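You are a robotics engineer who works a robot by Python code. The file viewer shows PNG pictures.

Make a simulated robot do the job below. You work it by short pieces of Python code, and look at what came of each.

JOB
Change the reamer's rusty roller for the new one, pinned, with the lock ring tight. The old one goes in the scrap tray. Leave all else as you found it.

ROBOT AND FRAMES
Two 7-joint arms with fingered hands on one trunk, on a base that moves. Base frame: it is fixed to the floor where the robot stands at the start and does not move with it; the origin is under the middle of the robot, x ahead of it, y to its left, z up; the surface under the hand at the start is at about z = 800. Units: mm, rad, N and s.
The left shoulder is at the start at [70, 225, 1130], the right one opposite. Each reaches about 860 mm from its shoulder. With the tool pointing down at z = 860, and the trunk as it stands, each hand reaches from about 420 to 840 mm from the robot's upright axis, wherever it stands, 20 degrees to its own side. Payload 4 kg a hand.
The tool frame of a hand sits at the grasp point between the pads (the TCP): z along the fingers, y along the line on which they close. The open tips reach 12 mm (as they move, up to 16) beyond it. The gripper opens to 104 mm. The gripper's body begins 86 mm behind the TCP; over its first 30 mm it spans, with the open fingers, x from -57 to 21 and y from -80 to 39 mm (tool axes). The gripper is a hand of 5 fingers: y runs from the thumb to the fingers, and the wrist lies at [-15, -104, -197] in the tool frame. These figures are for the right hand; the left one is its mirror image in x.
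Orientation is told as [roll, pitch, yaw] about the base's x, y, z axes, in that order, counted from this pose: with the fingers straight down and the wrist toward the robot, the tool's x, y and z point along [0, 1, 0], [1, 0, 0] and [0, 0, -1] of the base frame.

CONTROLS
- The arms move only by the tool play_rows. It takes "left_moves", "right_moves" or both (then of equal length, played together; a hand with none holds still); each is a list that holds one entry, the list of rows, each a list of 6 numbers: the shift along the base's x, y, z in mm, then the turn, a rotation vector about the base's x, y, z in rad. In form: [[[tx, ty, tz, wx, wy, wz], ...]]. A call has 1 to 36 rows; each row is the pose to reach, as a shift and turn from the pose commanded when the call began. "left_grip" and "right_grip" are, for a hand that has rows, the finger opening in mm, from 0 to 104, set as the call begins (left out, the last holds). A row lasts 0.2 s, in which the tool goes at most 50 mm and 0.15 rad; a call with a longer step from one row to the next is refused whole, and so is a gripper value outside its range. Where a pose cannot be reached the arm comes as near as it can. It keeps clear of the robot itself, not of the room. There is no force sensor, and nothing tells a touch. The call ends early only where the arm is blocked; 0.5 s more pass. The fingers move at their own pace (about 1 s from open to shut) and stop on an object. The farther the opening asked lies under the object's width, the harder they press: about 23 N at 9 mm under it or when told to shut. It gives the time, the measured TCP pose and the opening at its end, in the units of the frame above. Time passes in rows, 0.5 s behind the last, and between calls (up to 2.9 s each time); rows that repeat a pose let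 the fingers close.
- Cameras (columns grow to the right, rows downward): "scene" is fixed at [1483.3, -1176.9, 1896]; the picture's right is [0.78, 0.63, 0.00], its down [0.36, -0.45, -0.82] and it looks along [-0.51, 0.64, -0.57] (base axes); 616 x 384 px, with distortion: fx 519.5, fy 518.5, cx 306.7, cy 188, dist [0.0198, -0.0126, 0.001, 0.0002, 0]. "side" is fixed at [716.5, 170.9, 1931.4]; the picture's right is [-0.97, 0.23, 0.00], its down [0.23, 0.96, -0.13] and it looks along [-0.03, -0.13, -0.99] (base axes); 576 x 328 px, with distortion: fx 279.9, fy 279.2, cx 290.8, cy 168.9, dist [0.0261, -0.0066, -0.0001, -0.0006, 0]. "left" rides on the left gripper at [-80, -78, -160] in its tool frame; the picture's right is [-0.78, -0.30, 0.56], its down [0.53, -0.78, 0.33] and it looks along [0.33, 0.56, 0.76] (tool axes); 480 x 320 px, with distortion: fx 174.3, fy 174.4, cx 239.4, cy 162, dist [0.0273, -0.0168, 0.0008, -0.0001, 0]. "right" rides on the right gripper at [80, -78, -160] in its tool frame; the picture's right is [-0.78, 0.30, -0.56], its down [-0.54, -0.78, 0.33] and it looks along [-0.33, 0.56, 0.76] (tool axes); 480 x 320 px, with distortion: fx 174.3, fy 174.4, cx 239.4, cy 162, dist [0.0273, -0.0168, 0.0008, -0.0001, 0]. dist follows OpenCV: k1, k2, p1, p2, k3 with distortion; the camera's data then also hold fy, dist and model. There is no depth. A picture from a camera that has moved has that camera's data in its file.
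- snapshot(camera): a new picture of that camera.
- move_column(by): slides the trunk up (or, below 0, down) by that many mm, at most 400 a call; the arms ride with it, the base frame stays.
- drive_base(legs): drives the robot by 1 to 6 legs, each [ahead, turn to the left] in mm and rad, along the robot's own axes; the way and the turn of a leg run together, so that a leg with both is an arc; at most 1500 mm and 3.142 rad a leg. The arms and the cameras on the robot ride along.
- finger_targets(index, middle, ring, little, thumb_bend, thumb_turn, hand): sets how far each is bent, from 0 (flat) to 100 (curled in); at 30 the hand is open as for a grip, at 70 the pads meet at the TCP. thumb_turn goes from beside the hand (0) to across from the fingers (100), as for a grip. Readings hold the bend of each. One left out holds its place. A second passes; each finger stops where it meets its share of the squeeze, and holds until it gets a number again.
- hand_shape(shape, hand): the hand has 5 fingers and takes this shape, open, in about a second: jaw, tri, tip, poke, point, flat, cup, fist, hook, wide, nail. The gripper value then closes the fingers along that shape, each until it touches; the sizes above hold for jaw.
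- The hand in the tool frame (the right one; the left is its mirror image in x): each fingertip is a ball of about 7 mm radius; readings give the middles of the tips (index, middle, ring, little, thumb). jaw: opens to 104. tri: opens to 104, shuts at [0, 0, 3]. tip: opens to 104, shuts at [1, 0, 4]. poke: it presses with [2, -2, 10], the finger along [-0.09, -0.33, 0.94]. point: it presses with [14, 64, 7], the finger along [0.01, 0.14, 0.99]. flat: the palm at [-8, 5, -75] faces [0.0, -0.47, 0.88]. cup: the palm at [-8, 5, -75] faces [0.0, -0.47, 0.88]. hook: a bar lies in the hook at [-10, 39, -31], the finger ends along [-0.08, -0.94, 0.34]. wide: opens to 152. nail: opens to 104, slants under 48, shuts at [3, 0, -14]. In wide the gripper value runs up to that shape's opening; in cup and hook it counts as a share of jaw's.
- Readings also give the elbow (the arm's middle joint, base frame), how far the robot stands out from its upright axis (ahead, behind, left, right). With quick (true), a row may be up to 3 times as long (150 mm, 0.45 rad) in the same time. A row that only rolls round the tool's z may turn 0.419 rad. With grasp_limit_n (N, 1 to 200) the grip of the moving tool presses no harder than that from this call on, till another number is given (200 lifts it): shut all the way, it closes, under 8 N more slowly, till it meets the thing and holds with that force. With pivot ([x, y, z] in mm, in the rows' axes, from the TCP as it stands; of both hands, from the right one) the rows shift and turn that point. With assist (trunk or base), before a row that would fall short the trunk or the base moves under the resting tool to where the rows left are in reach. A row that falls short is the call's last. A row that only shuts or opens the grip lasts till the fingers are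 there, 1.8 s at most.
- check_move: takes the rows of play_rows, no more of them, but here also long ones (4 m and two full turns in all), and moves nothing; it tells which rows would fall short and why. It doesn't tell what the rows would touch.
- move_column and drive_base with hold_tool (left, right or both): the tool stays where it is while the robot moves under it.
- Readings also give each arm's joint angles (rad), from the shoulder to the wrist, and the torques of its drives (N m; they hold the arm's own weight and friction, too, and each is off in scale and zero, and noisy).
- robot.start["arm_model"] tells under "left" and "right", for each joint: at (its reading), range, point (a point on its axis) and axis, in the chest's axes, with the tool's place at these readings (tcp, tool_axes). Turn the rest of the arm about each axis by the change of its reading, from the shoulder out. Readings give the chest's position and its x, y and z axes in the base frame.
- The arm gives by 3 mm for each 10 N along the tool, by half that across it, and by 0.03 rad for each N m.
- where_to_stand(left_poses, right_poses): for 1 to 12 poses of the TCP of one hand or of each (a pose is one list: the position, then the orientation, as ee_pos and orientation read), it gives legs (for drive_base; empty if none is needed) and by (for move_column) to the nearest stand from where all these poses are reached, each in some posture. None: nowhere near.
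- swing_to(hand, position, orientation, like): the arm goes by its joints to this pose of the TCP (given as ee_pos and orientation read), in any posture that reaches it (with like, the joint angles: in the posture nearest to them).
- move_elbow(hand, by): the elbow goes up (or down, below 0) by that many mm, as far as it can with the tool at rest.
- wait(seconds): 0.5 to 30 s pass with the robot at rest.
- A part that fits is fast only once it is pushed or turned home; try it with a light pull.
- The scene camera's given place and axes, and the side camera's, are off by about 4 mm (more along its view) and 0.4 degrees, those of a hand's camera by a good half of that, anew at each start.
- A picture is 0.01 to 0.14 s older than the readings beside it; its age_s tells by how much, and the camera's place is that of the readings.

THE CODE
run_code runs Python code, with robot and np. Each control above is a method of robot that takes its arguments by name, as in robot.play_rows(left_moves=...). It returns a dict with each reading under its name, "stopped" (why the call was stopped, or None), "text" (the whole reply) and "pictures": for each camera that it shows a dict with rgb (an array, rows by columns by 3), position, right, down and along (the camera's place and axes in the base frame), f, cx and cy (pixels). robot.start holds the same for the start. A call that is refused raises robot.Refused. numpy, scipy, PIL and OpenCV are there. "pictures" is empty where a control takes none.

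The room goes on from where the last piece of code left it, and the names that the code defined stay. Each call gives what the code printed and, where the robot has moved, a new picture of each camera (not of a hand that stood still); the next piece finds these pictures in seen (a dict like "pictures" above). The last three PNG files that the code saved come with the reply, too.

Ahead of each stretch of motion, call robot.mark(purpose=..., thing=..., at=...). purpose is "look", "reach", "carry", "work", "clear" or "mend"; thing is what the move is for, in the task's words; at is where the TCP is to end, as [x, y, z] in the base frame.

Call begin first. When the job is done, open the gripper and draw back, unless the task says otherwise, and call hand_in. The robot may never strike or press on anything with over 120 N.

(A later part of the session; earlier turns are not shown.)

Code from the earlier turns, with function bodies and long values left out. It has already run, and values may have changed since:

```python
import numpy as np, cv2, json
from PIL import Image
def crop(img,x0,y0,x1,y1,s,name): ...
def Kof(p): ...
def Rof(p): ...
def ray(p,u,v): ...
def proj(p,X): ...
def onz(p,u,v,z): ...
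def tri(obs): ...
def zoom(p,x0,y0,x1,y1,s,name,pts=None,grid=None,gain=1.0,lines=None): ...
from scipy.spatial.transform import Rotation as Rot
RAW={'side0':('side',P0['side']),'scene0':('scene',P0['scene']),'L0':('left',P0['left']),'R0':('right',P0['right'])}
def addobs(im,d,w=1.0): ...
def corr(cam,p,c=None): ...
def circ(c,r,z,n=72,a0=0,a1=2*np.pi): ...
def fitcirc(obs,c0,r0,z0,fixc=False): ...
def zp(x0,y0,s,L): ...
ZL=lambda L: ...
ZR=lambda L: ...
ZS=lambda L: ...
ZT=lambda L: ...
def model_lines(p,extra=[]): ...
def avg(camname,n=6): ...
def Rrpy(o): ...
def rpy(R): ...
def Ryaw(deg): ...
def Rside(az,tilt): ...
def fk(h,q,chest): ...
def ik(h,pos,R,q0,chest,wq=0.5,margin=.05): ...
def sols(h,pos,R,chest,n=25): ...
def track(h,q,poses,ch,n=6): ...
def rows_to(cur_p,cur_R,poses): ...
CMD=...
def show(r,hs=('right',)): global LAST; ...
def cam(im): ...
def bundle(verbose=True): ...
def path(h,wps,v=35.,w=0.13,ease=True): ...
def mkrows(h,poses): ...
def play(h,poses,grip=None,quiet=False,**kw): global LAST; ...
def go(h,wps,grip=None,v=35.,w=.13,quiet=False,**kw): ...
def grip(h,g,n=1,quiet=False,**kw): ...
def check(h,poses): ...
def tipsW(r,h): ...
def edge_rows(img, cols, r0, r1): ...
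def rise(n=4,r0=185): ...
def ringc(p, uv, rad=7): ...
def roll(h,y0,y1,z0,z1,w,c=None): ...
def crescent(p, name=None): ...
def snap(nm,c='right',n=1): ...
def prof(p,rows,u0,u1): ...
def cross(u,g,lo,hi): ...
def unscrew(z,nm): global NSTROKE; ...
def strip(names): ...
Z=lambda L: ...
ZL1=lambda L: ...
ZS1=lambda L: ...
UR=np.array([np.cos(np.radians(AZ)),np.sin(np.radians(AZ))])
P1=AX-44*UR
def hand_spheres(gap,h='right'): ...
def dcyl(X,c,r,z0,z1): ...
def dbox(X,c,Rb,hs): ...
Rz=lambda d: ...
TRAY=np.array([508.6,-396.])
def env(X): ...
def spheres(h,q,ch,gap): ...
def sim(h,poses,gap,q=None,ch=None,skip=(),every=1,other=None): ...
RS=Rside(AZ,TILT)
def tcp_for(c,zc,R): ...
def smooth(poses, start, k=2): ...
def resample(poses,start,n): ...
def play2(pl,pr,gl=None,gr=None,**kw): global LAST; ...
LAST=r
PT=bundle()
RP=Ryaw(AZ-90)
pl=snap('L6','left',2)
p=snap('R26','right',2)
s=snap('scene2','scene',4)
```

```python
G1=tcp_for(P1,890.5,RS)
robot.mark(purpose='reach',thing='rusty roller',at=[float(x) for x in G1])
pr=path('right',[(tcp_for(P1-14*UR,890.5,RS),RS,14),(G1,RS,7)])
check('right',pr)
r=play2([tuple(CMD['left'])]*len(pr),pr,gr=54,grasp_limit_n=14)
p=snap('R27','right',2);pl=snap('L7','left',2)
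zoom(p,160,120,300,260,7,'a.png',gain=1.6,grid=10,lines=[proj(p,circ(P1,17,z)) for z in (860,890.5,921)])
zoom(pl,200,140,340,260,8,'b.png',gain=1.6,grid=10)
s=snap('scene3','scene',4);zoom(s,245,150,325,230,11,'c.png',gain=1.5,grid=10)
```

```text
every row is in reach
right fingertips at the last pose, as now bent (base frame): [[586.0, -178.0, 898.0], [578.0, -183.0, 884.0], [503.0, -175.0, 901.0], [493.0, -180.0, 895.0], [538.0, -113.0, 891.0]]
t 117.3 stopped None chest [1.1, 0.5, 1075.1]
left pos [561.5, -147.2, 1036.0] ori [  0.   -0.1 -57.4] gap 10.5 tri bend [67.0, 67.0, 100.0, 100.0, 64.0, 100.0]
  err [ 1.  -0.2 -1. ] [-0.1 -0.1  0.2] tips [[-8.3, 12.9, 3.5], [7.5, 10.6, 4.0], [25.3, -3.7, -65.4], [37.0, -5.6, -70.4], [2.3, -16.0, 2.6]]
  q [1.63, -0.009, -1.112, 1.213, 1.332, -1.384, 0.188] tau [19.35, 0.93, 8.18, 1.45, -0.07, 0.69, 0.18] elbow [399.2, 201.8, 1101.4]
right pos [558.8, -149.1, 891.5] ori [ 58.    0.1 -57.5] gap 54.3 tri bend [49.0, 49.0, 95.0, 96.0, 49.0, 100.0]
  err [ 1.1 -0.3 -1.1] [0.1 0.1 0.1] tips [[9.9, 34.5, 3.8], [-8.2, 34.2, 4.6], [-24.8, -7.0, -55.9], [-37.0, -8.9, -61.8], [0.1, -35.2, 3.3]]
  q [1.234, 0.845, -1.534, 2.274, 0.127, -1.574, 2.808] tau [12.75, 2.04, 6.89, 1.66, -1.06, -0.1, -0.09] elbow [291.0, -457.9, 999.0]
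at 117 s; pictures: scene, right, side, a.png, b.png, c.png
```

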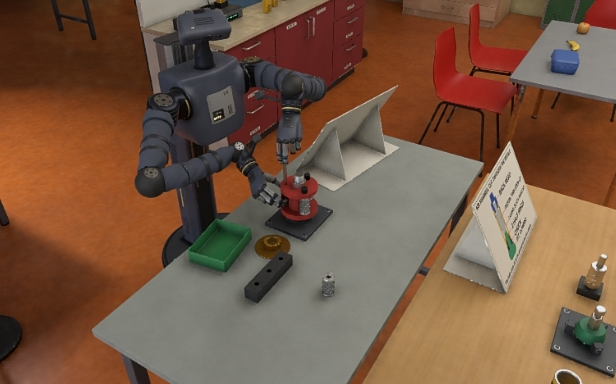

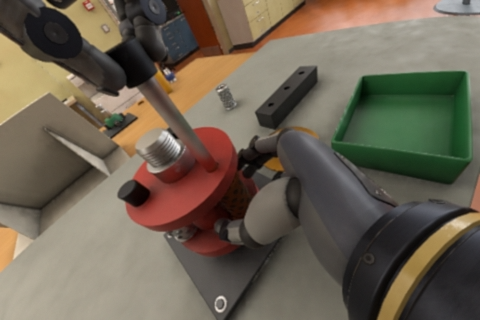

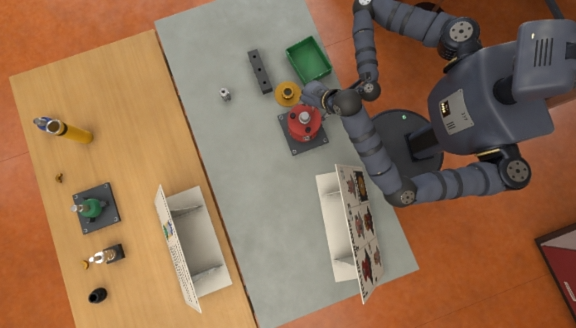

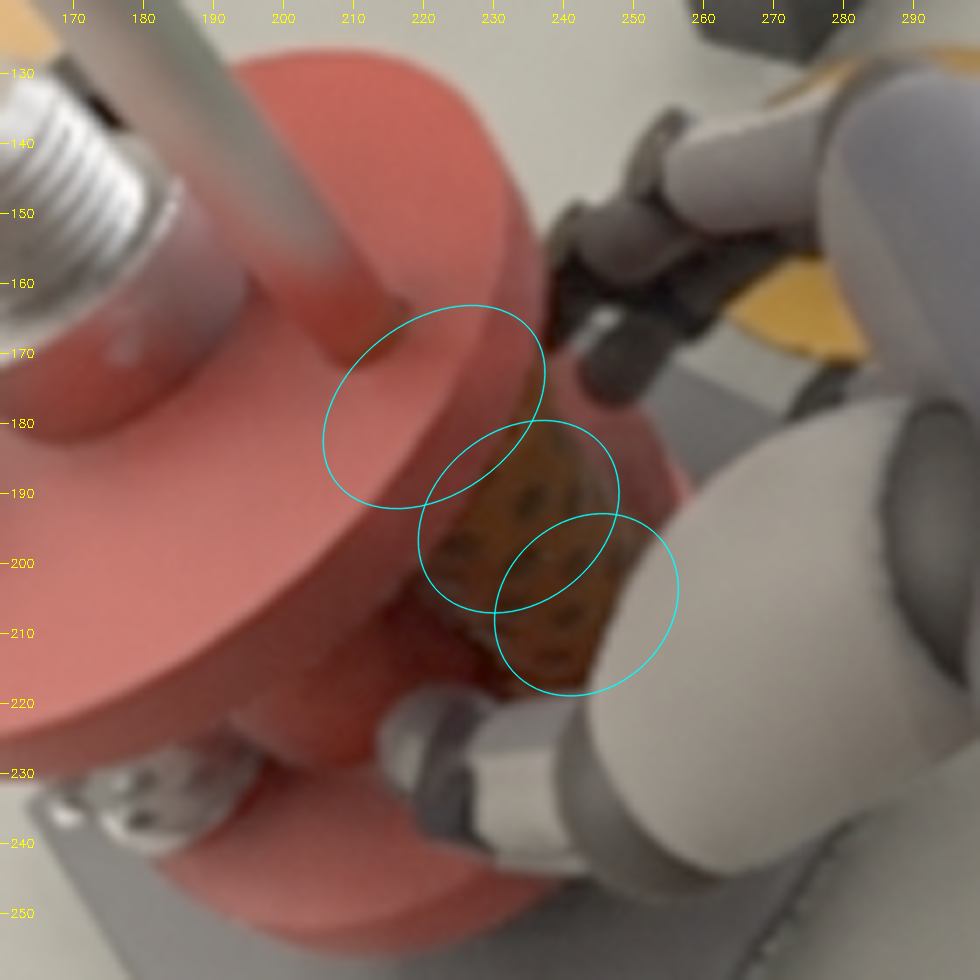

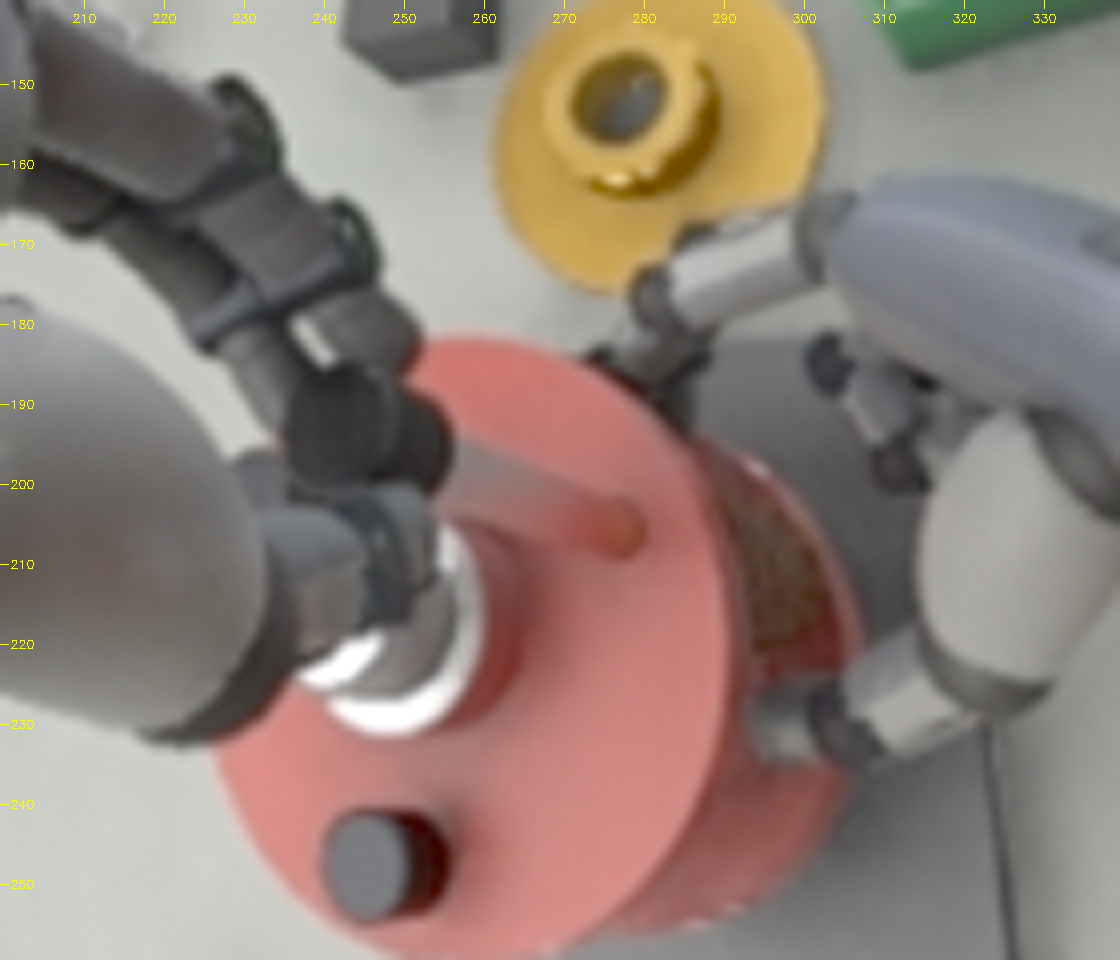

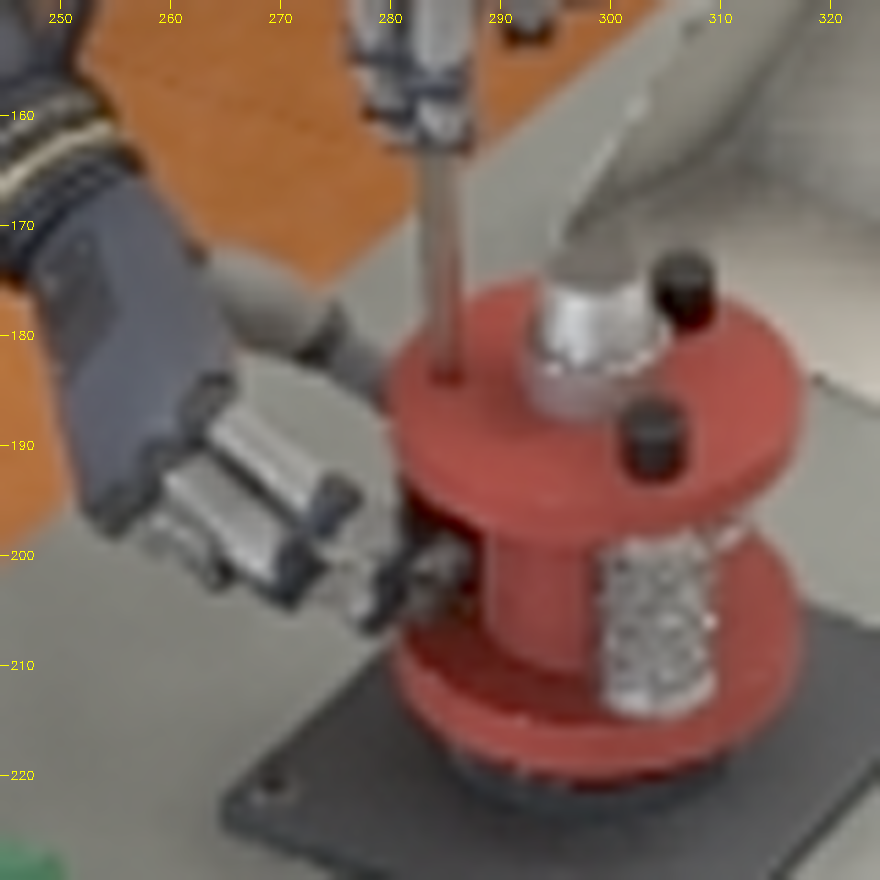

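```python
r=grip('right',0,grasp_limit_n=200);show(r,('left',))
p=snap('R28','right',2);r_old=r
robot.mark(purpose='carry',thing='rusty roller',at=[float(TRAY[0]),float(TRAY[1]),826])
r=go('right',[(tcp_for(P1-7*UR,891.3,RS),RS,3.5)])
p2=snap('R29','right',2);pl=snap('L8','left',2)
Image.fromarray(np.hstack([zoom(q,180,140,290,250,7,None,gain=1.8,grid=10) for q in (p,p2)])).save('a.png')
zoom(pl,200,140,340,260,8,'b.png',gain=1.6,grid=10)
```

```text
t 119.2 stopped None chest [1.1, 0.5, 1075.1]
right pos [558.4, -148.8, 892.0] ori [ 58.    0.1 -57.5] gap 26.4 tri bend [59.0, 60.0, 98.0, 99.0, 59.0, 100.0]
  err [ 0.7 -0.  -0.6] [0.1 0.1 0.1] tips [[9.3, 20.5, 4.5], [-8.5, 21.6, 4.1], [-25.3, -7.5, -60.1], [-36.2, -8.8, -66.9], [0.4, -21.6, 3.3]]
  q [1.234, 0.845, -1.534, 2.276, 0.127, -1.578, 2.808] tau [11.74, 2.4, 6.13, 1.91, -0.94, -0.28, -0.02] elbow [291.0, -457.9, 999.0]
t 119.2 stopped None chest [1.1, 0.5, 1075.1]
left pos [561.6, -147.1, 1036.0] ori [  0.1  -0.1 -57.4] gap 10.1 tri bend [66.0, 67.0, 100.0, 100.0, 64.0, 100.0]
  err [ 1.1 -0.1 -1. ] [-0.  -0.2  0.2] tips [[-8.3, 12.9, 3.5], [7.5, 10.6, 4.0], [25.3, -3.7, -65.4], [37.0, -5.6, -70.4], [1.2, -15.4, 2.7]]
  q [1.63, -0.009, -1.112, 1.213, 1.332, -1.384, 0.188] tau [19.39, 0.88, 7.91, 1.97, 0.05, 0.81, 0.21] elbow [399.2, 201.8, 1101.4]
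t 120.2 stopped None chest [0.4, -0.9, 1073.7]
right pos [550.9, -152.0, 892.2] ori [ 57.8   0.2 -57.5] gap 26.4 tri bend [59.0, 59.0, 100.0, 100.0, 58.0, 100.0]
  err [-0.9  0.5 -1.2] [0.  0.3 0.1] tips [[9.3, 20.5, 4.5], [-8.5, 21.6, 4.1], [-24.7, -4.7, -64.7], [-37.1, -5.8, -70.0], [0.4, -21.6, 3.3]]
  q [1.141, 0.857, -1.44, 2.299, 0.099, -1.59, 2.752] tau [12.38, 2.39, 6.74, 2.24, -1.41, -0.12, -0.01] elbow [279.7, -463.0, 980.4]
at 120 s; pictures: scene, right, side, a.png, b.png
```

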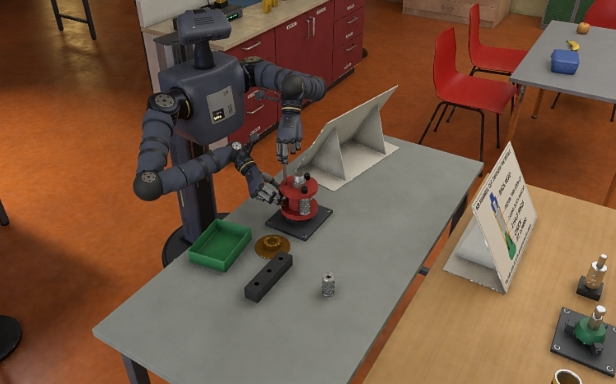

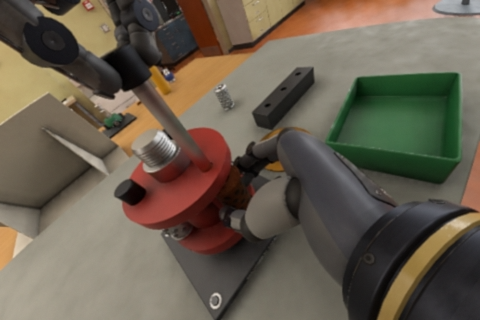

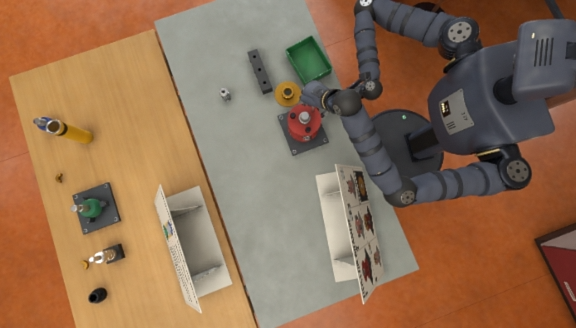

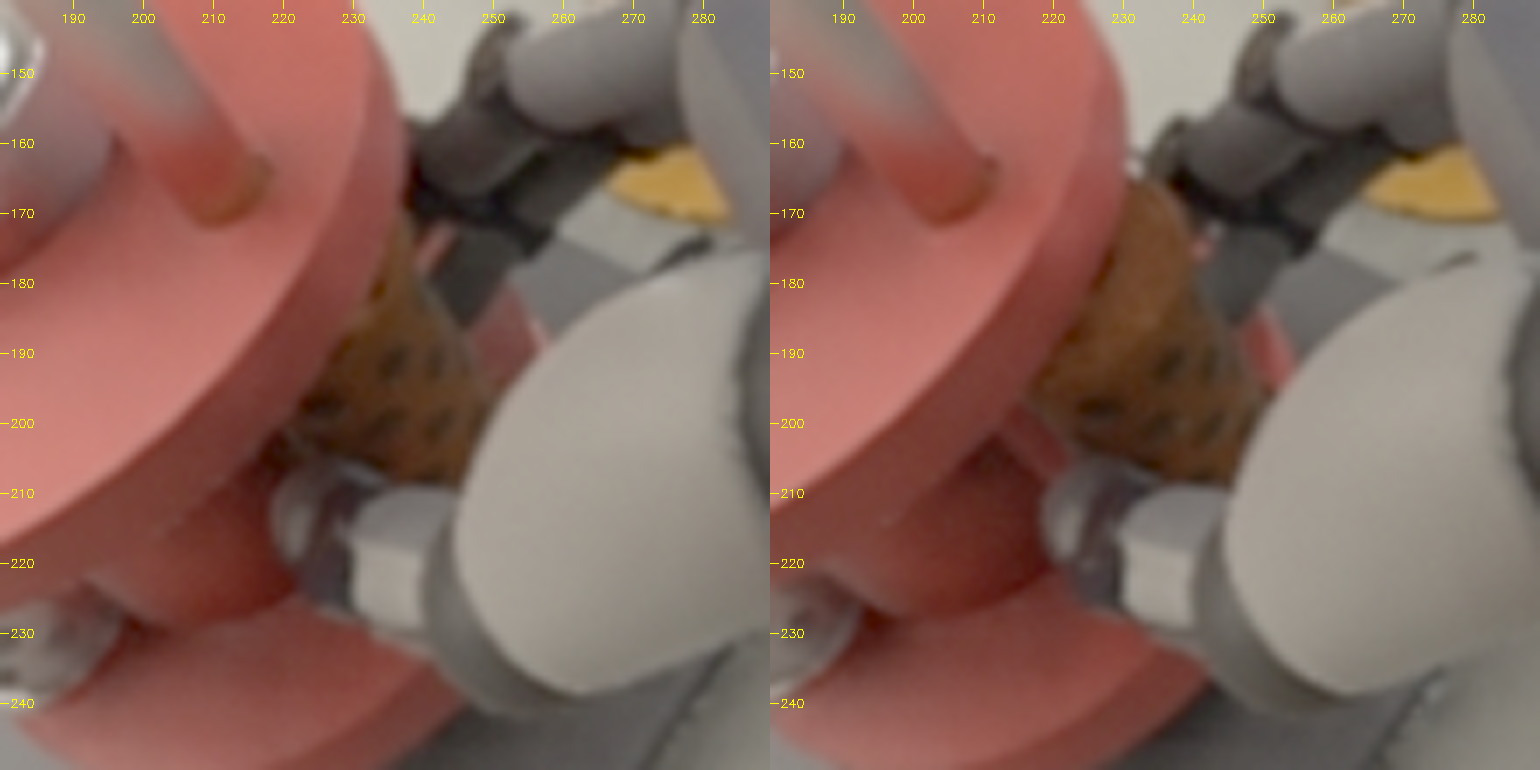

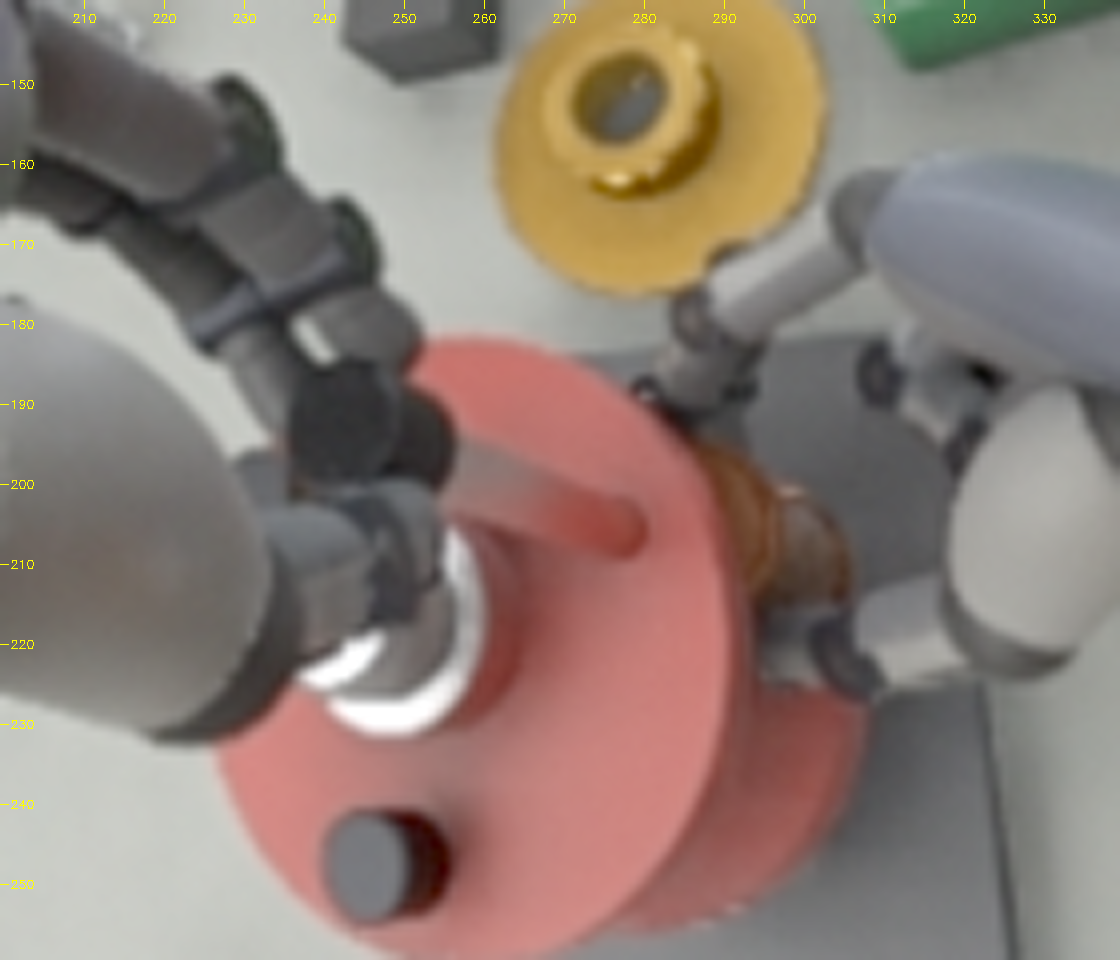

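```python
r=go('right',[(tcp_for(P1-48*UR,891.3,RS),RS,10.5)])
p=snap('R30','right',3);pl=snap('L9','left',2);r_old_out=r
c=P1-48*UR
zoom(p,140,120,290,260,7,'a.png',gain=1.8,grid=10,lines=[proj(p,circ(c,16,z)) for z in (860,921)]+[proj(p,circ(P1,5,859.5))])
zoom(pl,240,150,360,260,8,'b.png',gain=1.6,grid=10,lines=[proj(pl,circ(c,16,z)) for z in (860,921)])
s=snap('scene4','scene',4);zoom(s,245,150,325,230,11,'c.png',gain=1.5,grid=10,lines=[proj(s,circ(c,16,z)) for z in (860,921)])
```

```text
t 122.2 stopped None chest [0.6, -1.0, 1073.6]
right pos [516.0, -175.1, 893.7] ori [ 57.9   0.2 -57.6] gap 26.2 tri bend [59.0, 59.0, 100.0, 100.0, 59.0, 100.0]
  err [-1.2 -0.6  0.3] [0.1 0.2 0. ] tips [[9.3, 20.5, 4.5], [-8.5, 21.6, 4.1], [-24.7, -4.7, -64.7], [-37.1, -5.8, -70.0], [0.4, -21.6, 3.3]]
  q [1.098, 0.965, -1.436, 2.426, 0.068, -1.607, 2.766] tau [12.16, 3.37, 7.26, 2.45, -1.68, 0.1, 0.01] elbow [254.0, -486.5, 986.7]
at 122 s; pictures: scene, right, side, a.png, b.png, c.png
```

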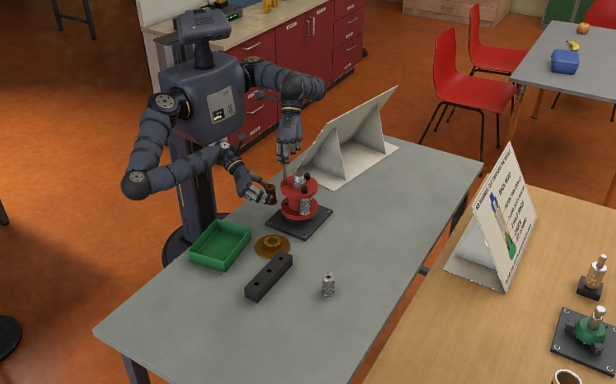

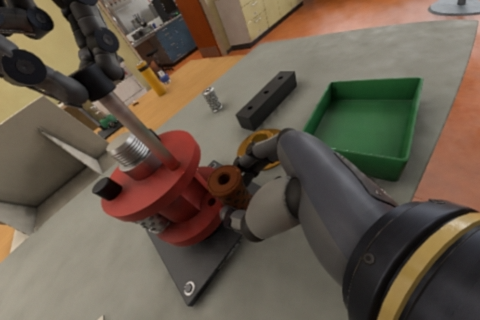

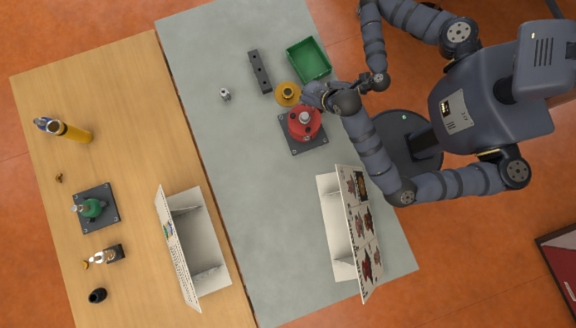

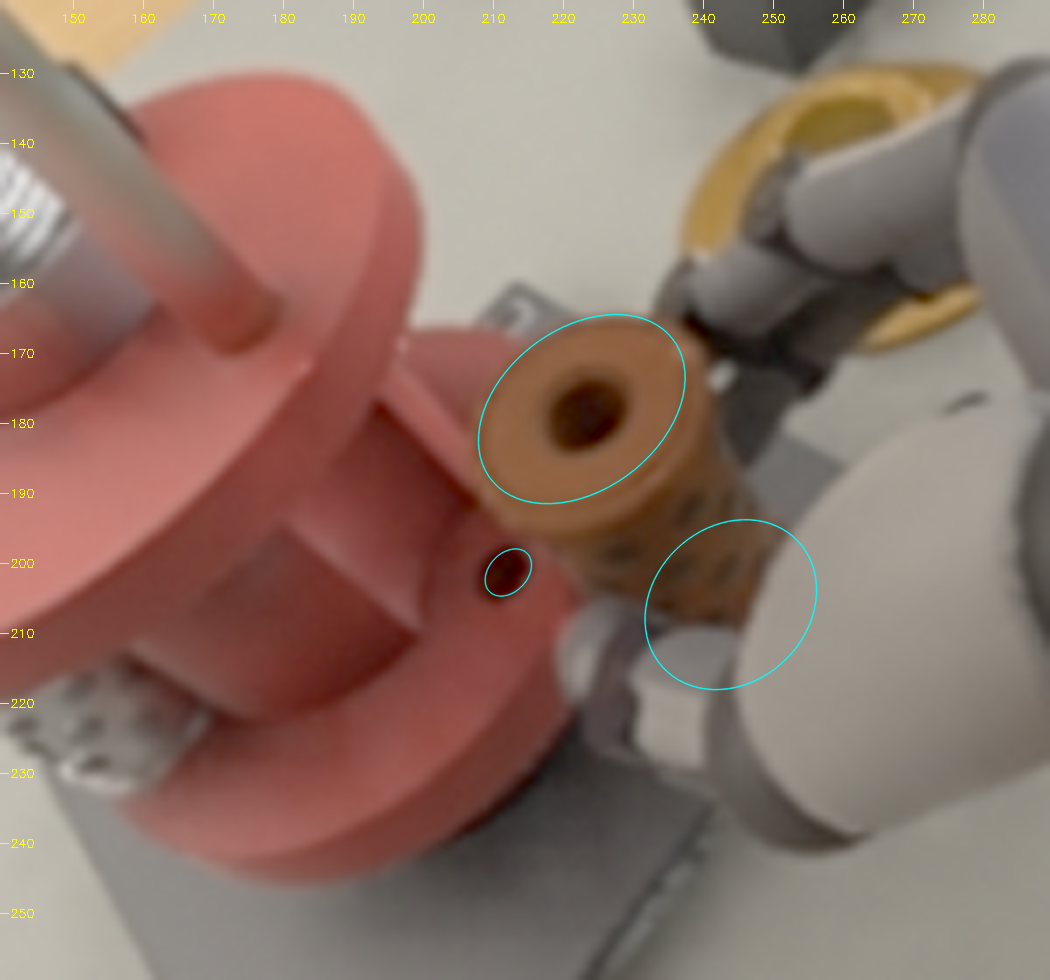

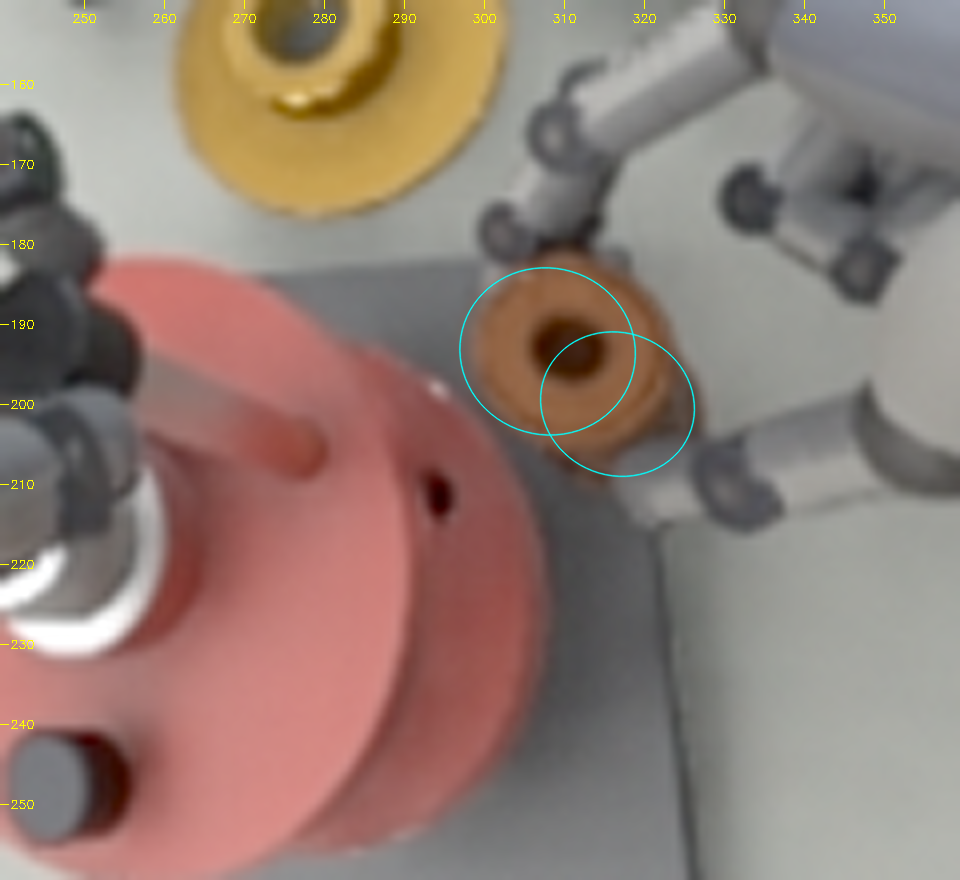

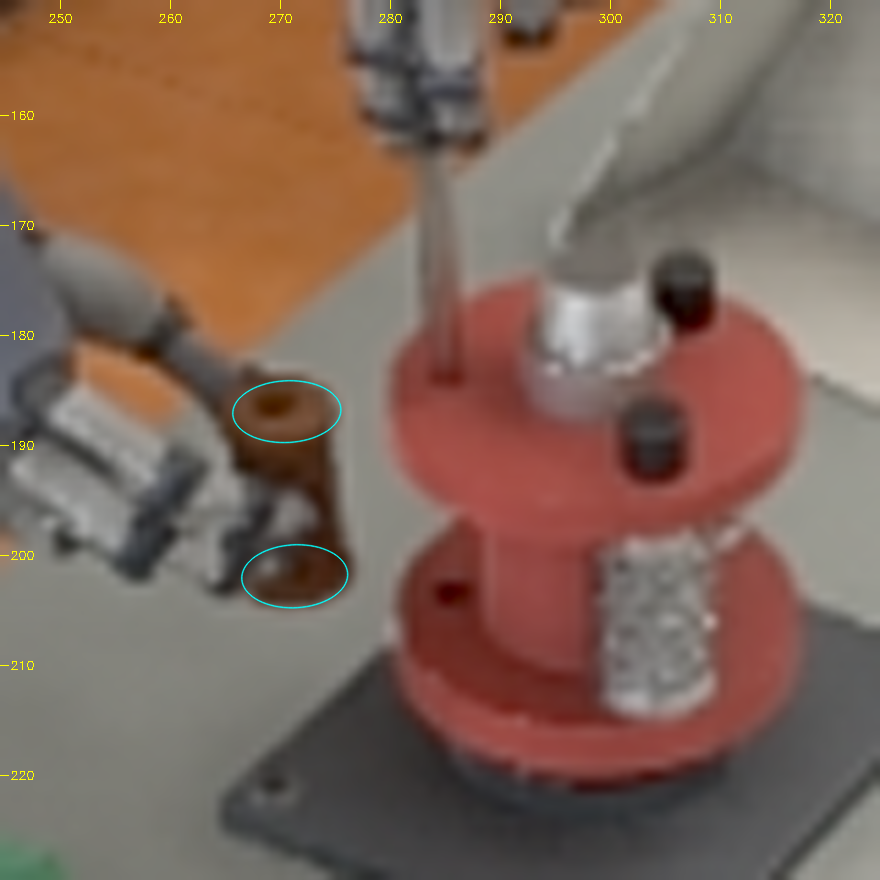

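```python
addobs('R30',dict(low=(211.6,201.5),ot=(223.2,178.6)));addobs('L9',dict(low=(294.1,211.4),ot=(310.75,193.0)));addobs('scene4',dict(low=(285.7,203.4),ot=(269.4,186.2)),.7)
for im in ('R30','L9'):
    q=cam(im)
    for k in (('C',) if im=='R30' else ('C','D')):
        uv=proj(q,PT[k])[0];c_=ringc(q,uv,8 if im=='R30' else 6);print(im,k,uv.round(1),np.round(c_,1));addobs(im,{k:c_},1 if im=='L9' else .6)
addobs('L9',dict(p3=zp(240,150,8,[(46,787)])[0]))
PT=bundle()
Rm=Rrpy(r_old_out['right_orientation']);print('old top in tool',(Rm.T@(PT['ot']-r_old_out['right_ee_pos'])).round(1),'nominal',(RS.T@(np.r_[P1,921]-G1)).round(1))
Rt=Ryaw(16)@Rot.from_euler('y',-33,degrees=True).as_matrix()
print('axis',Rt@[np.cos(np.radians(36)),0,-np.sin(np.radians(36))],'z',Rt[:,2])
```

```text
R30 C [190.1 287.6] [189.  287.9]
L9 C [319.  269.2] [319.3 269.6]
L9 D [311.3 185.7] [310.9 186.2]
A [ 674.6 -190.9  811.7] [0.5 0.5 1.2]
B [654.1 -38.5 812.8] [0.5 0.4 1.2]
C [521.7 -55.9 812.5] [0.4 0.4 0.8]
D [ 541.3 -208.5  812.7] [0.3 0.3 0.8]
h1 [ 723.4 -460.7  839.5] [0.8 0.8 1.2]
h2 [ 715.4 -400.9  839.2] [0.8 0.8 1.2]
h3 [ 707.8 -341.6  839.1] [0.7 0.5 0.9]
low [ 559.3 -147.5  860.1] [0.8 0.5 1.2]
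nr [ 876.2 -331.   862.1] [0.8 0.8 1.1]
ot [ 515.4 -173.2  922.9] [0.7 0.5 1. ]
p1 [ 560.6 -147.   955.7] [0.5 0.4 0.7]
p2 [ 637.1 -144.3  955. ] [0.7 0.6 1. ]
p3 [595.7 -79.8 955.8] [0.6 0.4 0.9]
stud [ 597.5 -123.4  981.2] [0.3 0.3 0.7]
scene [-0.3944  1.1076  0.7588  0.0043  0.0036  0.0037]
side [-0.2149  1.2183 -0.4716  0.0027  0.0005 -0.0006]
left [-0.4923 -0.1195 -4.7477  0.0027 -0.0024  0.0003]
right [ 1.384   1.3912  1.5764  0.0037 -0.0022 -0.0005]
rms 0.13 [('L9', 'D', array([ 0.5, -0.3])), ('L1', 'stud', array([-0.2, -0.5])), ('L9', 'low', array([-0.4,  0.1])), ('scene4', 'low', array([-0.3, -0.3]))]
old top in tool [ 25.   -2.  -15.1] nominal [ 25.9   0.  -12.2]
axis [-0.2752596   0.95994432  0.05233596] z [ 0.15012286 -0.52354064 -0.83867057]
at 122 s; pictures: none, as the robot has not moved
```

```python
TC=TRAY-2*np.array([np.cos(np.radians(16)),np.sin(np.radians(16))])
def Rint(Ra,Rb,f): return Rot.from_rotvec(Rot.from_matrix(Rb@Ra.T).as_rotvec()*f).as_matrix()@Ra
wp=[([512,-215,905],Rint(RS,Rt,.15)),([515,-310,915],Rint(RS,Rt,.6)),(tcp_for(TC,885,Rt),Rt),(tcp_for(TC,832,Rt),Rt,20)]
pr=smooth(path('right',wp),tuple(CMD['right']),1);print(len(pr))
qL_=np.array(LAST['left_joint angles']);chn=np.array(LAST['chest position'])
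sim('right',pr,34,other=spheres('left',qL_,chn,18))
check('right',pr)
```

```text
19
0 [ 515. -188.  897.] q [ 1.14  1.03 -1.43  2.44  0.13 -1.55  2.67] e 0.0 elb [ 242. -498.  997.] [(36.0, 'up', 'h0'), (47.0, 'lo', 'h10')] (np.float64(95.0), 'h13', 'h13')
1 [ 514. -202.  901.] q [ 1.18  1.09 -1.43  2.45  0.2  -1.5   2.56] e 0.0 elb [ 228. -509. 1011.] [(44.0, 'up', 'h0'), (56.0, 'lo', 'h10')] (np.float64(92.0), 'h13', 'h13')
2 [ 513. -215.  904.] q [ 1.22  1.15 -1.43  2.45  0.26 -1.44  2.44] e 0.0 elb [ 215. -519. 1023.] [(53.0, 'up', 'h0'), (66.0, 'lo', 'h10')] (np.float64(89.0), 'h13', 'h13')
3 [ 512. -229.  906.] q [ 1.26  1.2  -1.43  2.44  0.34 -1.38  2.29] e 0.0 elb [ 203. -526. 1034.] [(62.0, 'up', 'h0'), (71.0, 'tray', 'h16')] (np.float64(88.0), 'h13', 'h13')
4 [ 513. -242.  908.] q [ 1.3   1.24 -1.43  2.42  0.41 -1.34  2.13] e 0.0 elb [ 193. -532. 1043.] [(66.0, 'tray', 'h1'), (71.0, 'up', 'h0')] (np.float64(89.0), 'h13', 'h13')
5 [ 513. -256.  909.] q [ 1.34  1.27 -1.43  2.4   0.48 -1.3   1.97] e 0.0 elb [ 184. -535. 1050.] [(63.0, 'tray', 'h1'), (81.0, 'up', 'h0')] (np.float64(90.0), 'h13', 'h13')
6 [ 514. -269.  911.] q [ 1.37  1.3  -1.43  2.37  0.55 -1.27  1.81] e 0.0 elb [ 177. -538. 1055.] [(62.0, 'tray', 'h1'), (91.0, 'up', 'h0')] (np.float64(93.0), 'h13', 'h13')
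7 [ 514. -283.  912.] q [ 1.4   1.31 -1.43  2.35  0.61 -1.26  1.64] e 0.0 elb [ 172. -540. 1059.] [(63.0, 'tray', 'h1'), (95.0, 'table', 'h10')] (np.float64(97.0), 'h13', 'h13')
8 [ 515. -296.  914.] q [ 1.43  1.33 -1.43  2.32  0.67 -1.25  1.47] e 0.0 elb [ 169. -541. 1063.] [(58.0, 'tray', 'h10'), (96.0, 'table', 'h10')] (np.float64(102.0), 'h13', 'h13')
9 [ 515. -310.  914.] q [ 1.46  1.34 -1.44  2.3   0.71 -1.25  1.32] e 0.0 elb [ 166. -542. 1066.] [(55.0, 'tray', 'h10'), (96.0, 'table', 'h10')] (np.float64(110.0), 'h13', 'h13')
10 [ 514. -324.  911.] q [ 1.47  1.34 -1.45  2.27  0.74 -1.25  1.16] e 0.0 elb [ 164. -543. 1067.] [(52.0, 'tray', 'h10'), (94.0, 'table', 'h10')] (np.float64(120.0), 'h13', 'h0')
11 [ 512. -338.  906.] q [ 1.48  1.35 -1.46  2.25  0.75 -1.25  1.02] e 0.0 elb [ 161. -544. 1068.] [(48.0, 'tray', 'h10'), (90.0, 'table', 'h10')] (np.float64(125.0), 'h13', 'h0')
12 [ 511. -352.  902.] q [ 1.49  1.36 -1.48  2.24  0.76 -1.25  0.88] e 0.0 elb [ 159. -544. 1068.] [(45.0, 'tray', 'h10'), (87.0, 'table', 'h10')] (np.float64(133.0), 'h13', 'h0')
13 [ 509. -366.  897.] q [ 1.5   1.36 -1.5   2.22  0.76 -1.26  0.74] e 0.0 elb [ 158. -545. 1069.] [(42.0, 'tray', 'h10'), (84.0, 'table', 'h10')] (np.float64(143.0), 'h13', 'h0')
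14 [ 508. -380.  893.] q [ 1.5   1.37 -1.51  2.21  0.75 -1.26  0.61] e 0.0 elb [ 156. -545. 1069.] [(37.0, 'tray', 'h0'), (79.0, 'table', 'h0')] (np.float64(152.0), 'h7', 'h2')
15 [ 506. -391.  885.] q [ 1.49  1.37 -1.53  2.2   0.73 -1.26  0.52] e 0.0 elb [ 155. -546. 1068.] [(27.0, 'tray', 'h0'), (69.0, 'table', 'h0')] (np.float64(159.0), 'h7', 'h2')
16 [ 506. -394.  871.] q [ 1.46  1.37 -1.56  2.19  0.69 -1.23  0.52] e 0.0 elb [ 155. -545. 1065.] [(12.0, 'tray', 'h0'), (54.0, 'table', 'h0')] (np.float64(167.0), 'h7', 'h2')
17 [ 506. -394.  853.] q [ 1.43  1.37 -1.58  2.19  0.64 -1.21  0.55] e 0.0 elb [ 156. -545. 1061.] [(-5.0, 'tray', 'h0'), (37.0, 'table', 'h0')] (np.float64(176.0), 'h7', 'h2')
18 [ 506. -394.  835.] q [ 1.39  1.36 -1.6   2.18  0.59 -1.18  0.59] e 0.0 elb [ 158. -544. 1057.] [(-23.0, 'tray', 'h0'), (19.0, 'table', 'h0')] (np.float64(183.0), 'h8', 'h0')
every row is in reach
right fingertips at the last pose, as now bent (base frame): [[525.0, -383.0, 827.0], [529.0, -397.0, 836.0], [497.0, -382.0, 904.0], [498.0, -389.0, 914.0], [485.0, -402.0, 833.0]]
at 122 s; pictures: scene, side
```

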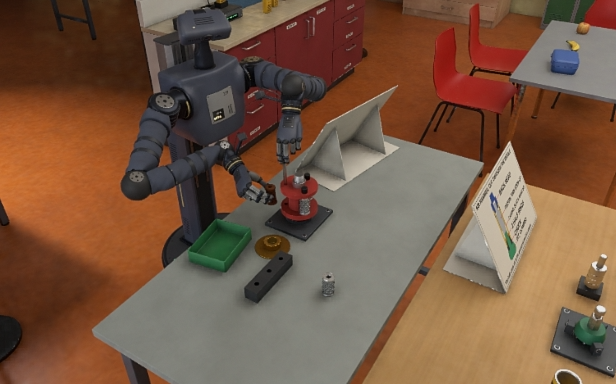

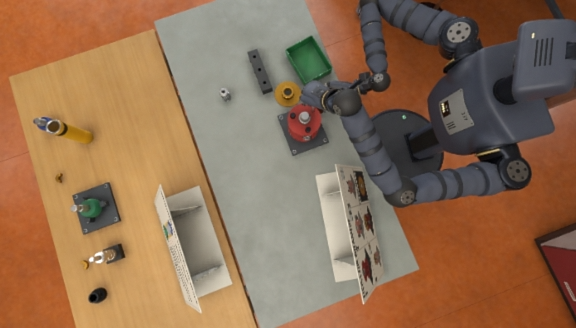

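```python
r=play('right',pr);show(r,('left',))
p=snap('R31','right',2);pl=snap('L10','left',2)
zoom(p,120,80,360,320,4,'a.png',gain=1.5)
s=snap('scene5','scene',3);zoom(s,175,190,275,280,9,'b.png',gain=1.5,grid=10)
zoom(pl,200,40,400,260,4,'c.png',gain=1.5,grid=10)
```

```text
t 126.4 stopped None chest [0.9, -1.2, 1076.9]
right pos [505.6, -393.9, 834.6] ori [-32.9  -0.1  16.1] gap 25.1 tri bend [59.0, 60.0, 100.0, 100.0, 58.0, 100.0]
  err [-0.5  0.6 -0.8] [ 0.1 -0.   0.1] tips [[9.3, 20.5, 4.5], [-10.2, 21.5, 3.6], [-25.6, -5.0, -65.3], [-37.1, -5.8, -70.0], [-1.8, -22.1, 3.3]]
  q [1.333, 1.36, -1.546, 2.175, 0.576, -1.178, 0.583] tau [10.27, 2.4, 8.11, 0.8, -1.25, 0.24, -0.03] elbow [154.5, -542.5, 1055.6]
t 126.4 stopped None chest [0.9, -1.2, 1076.9]
left pos [560.1, -147.7, 1036.6] ori [  0.1  -0.1 -57.4] gap 9.8 tri bend [66.0, 69.0, 100.0, 100.0, 64.0, 100.0]
  err [-0.4 -0.7 -0.4] [-0.  -0.2  0.2] tips [[-8.4, 11.5, 3.7], [9.5, 8.5, 3.7], [25.3, -3.7, -65.4], [37.0, -5.6, -70.4], [0.7, -15.3, 2.7]]
  q [1.623, -0.005, -1.115, 1.22, 1.328, -1.379, 0.19] tau [20.0, -0.27, 7.99, 2.05, 0.05, 0.64, 0.17] elbow [403.4, 206.2, 1103.0]
at 126 s; pictures: scene, right, side, a.png, b.png, c.png
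```

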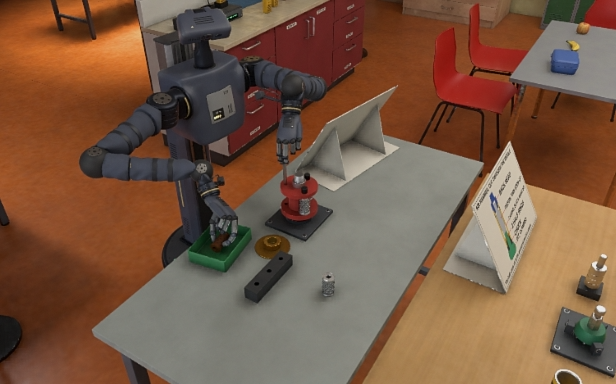

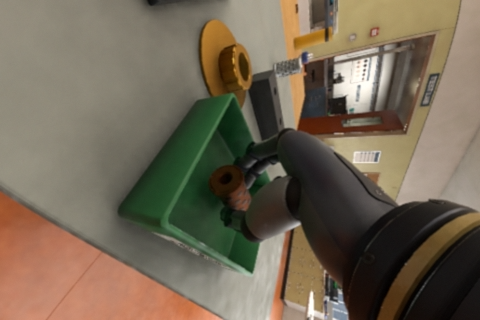

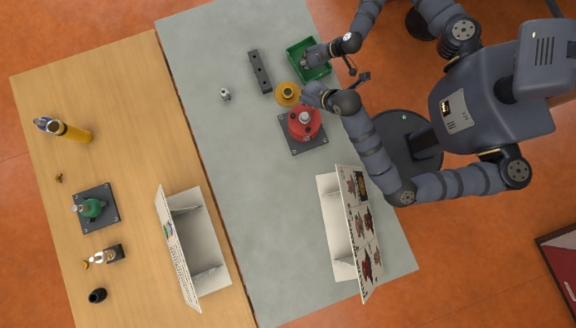

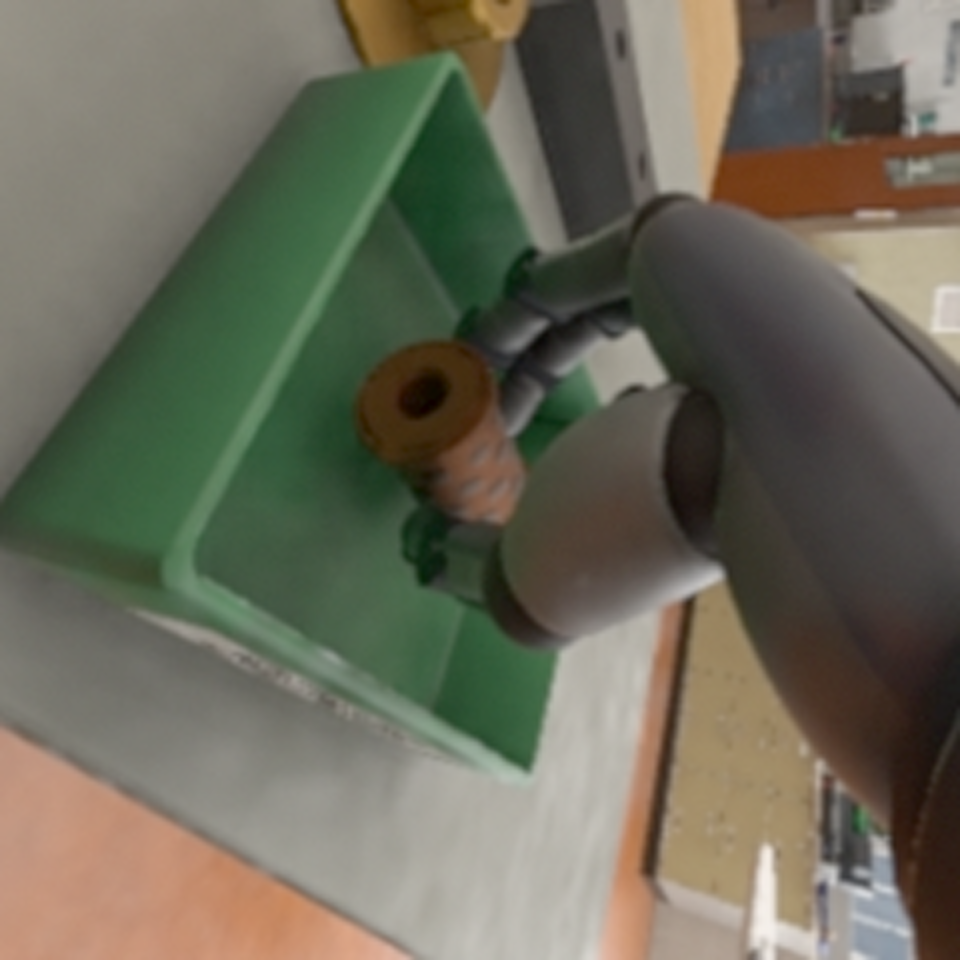

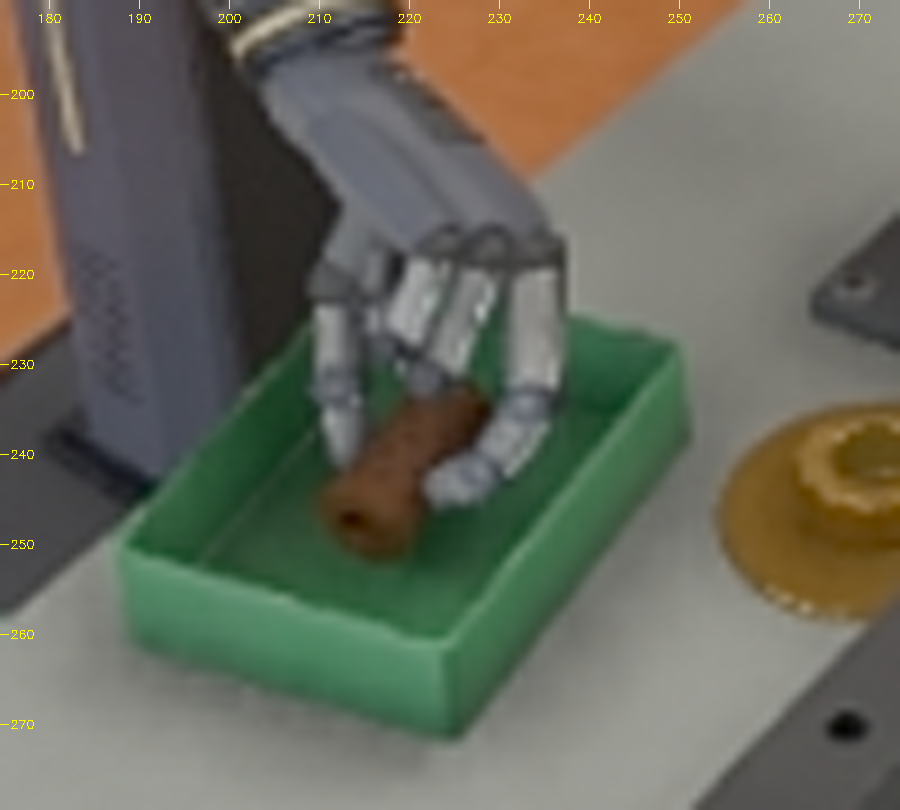

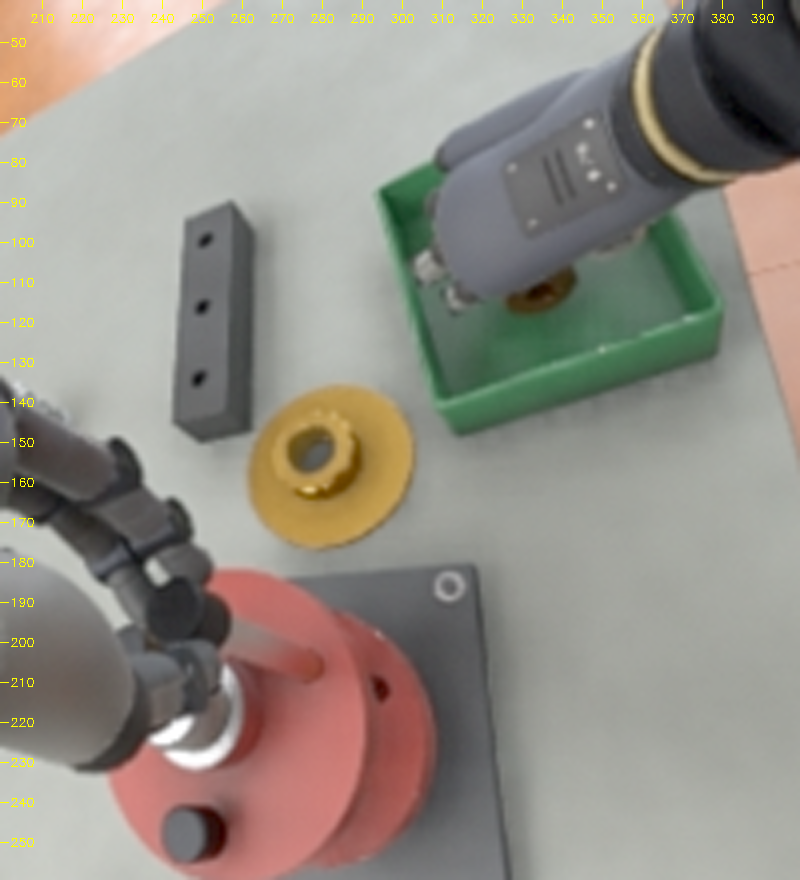

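```python
r=go('right',[(tcp_for(TC,820.5,Rt),Rt,4)]);show(r,('left',))
pl=snap('L11','left',3)
Image.fromarray(np.hstack([zoom(RAW[k][1],215,165,285,225,7,None,gain=1.8) for k in ('L6','L7','L9','L11')])).save('a.png')
s=snap('scene5','scene',3);zoom(s,175,190,275,280,9,'b.png',gain=1.5,grid=10)
```

```text
t 127.3 stopped None chest [0.4, -0.7, 1077.0]
right pos [505.9, -393.5, 824.9] ori [-33.   -0.2  16.1] gap 25.1 tri bend [59.0, 60.0, 100.0, 100.0, 58.0, 100.0]
  err [-0.2  1.   1. ] [ 0.1 -0.2  0.1] tips [[9.3, 20.5, 4.5], [-10.2, 21.5, 3.6], [-25.6, -5.0, -65.3], [-37.1, -5.8, -70.0], [-1.8, -22.1, 3.3]]
  q [1.309, 1.353, -1.557, 2.166, 0.545, -1.164, 0.604] tau [8.74, 2.29, 6.86, 1.12, -0.95, 0.03, 0.04] elbow [159.2, -543.3, 1052.3]
t 127.3 stopped None chest [0.4, -0.7, 1077.0]
left pos [559.8, -147.2, 1036.8] ori [  0.1  -0.1 -57.4] gap 9.8 tri bend [66.0, 69.0, 100.0, 100.0, 64.0, 100.0]
  err [-0.7 -0.2 -0.2] [-0.  -0.2  0.2] tips [[-8.4, 11.5, 3.7], [9.5, 8.5, 3.7], [25.3, -3.7, -65.4], [37.0, -5.6, -70.4], [0.7, -15.3, 2.7]]
  q [1.623, -0.005, -1.115, 1.22, 1.326, -1.379, 0.192] tau [19.31, 0.59, 7.84, 2.37, 0.11, 0.58, 0.18] elbow [403.4, 206.2, 1103.0]
at 127 s; pictures: scene, right, side, a.png, b.png
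```

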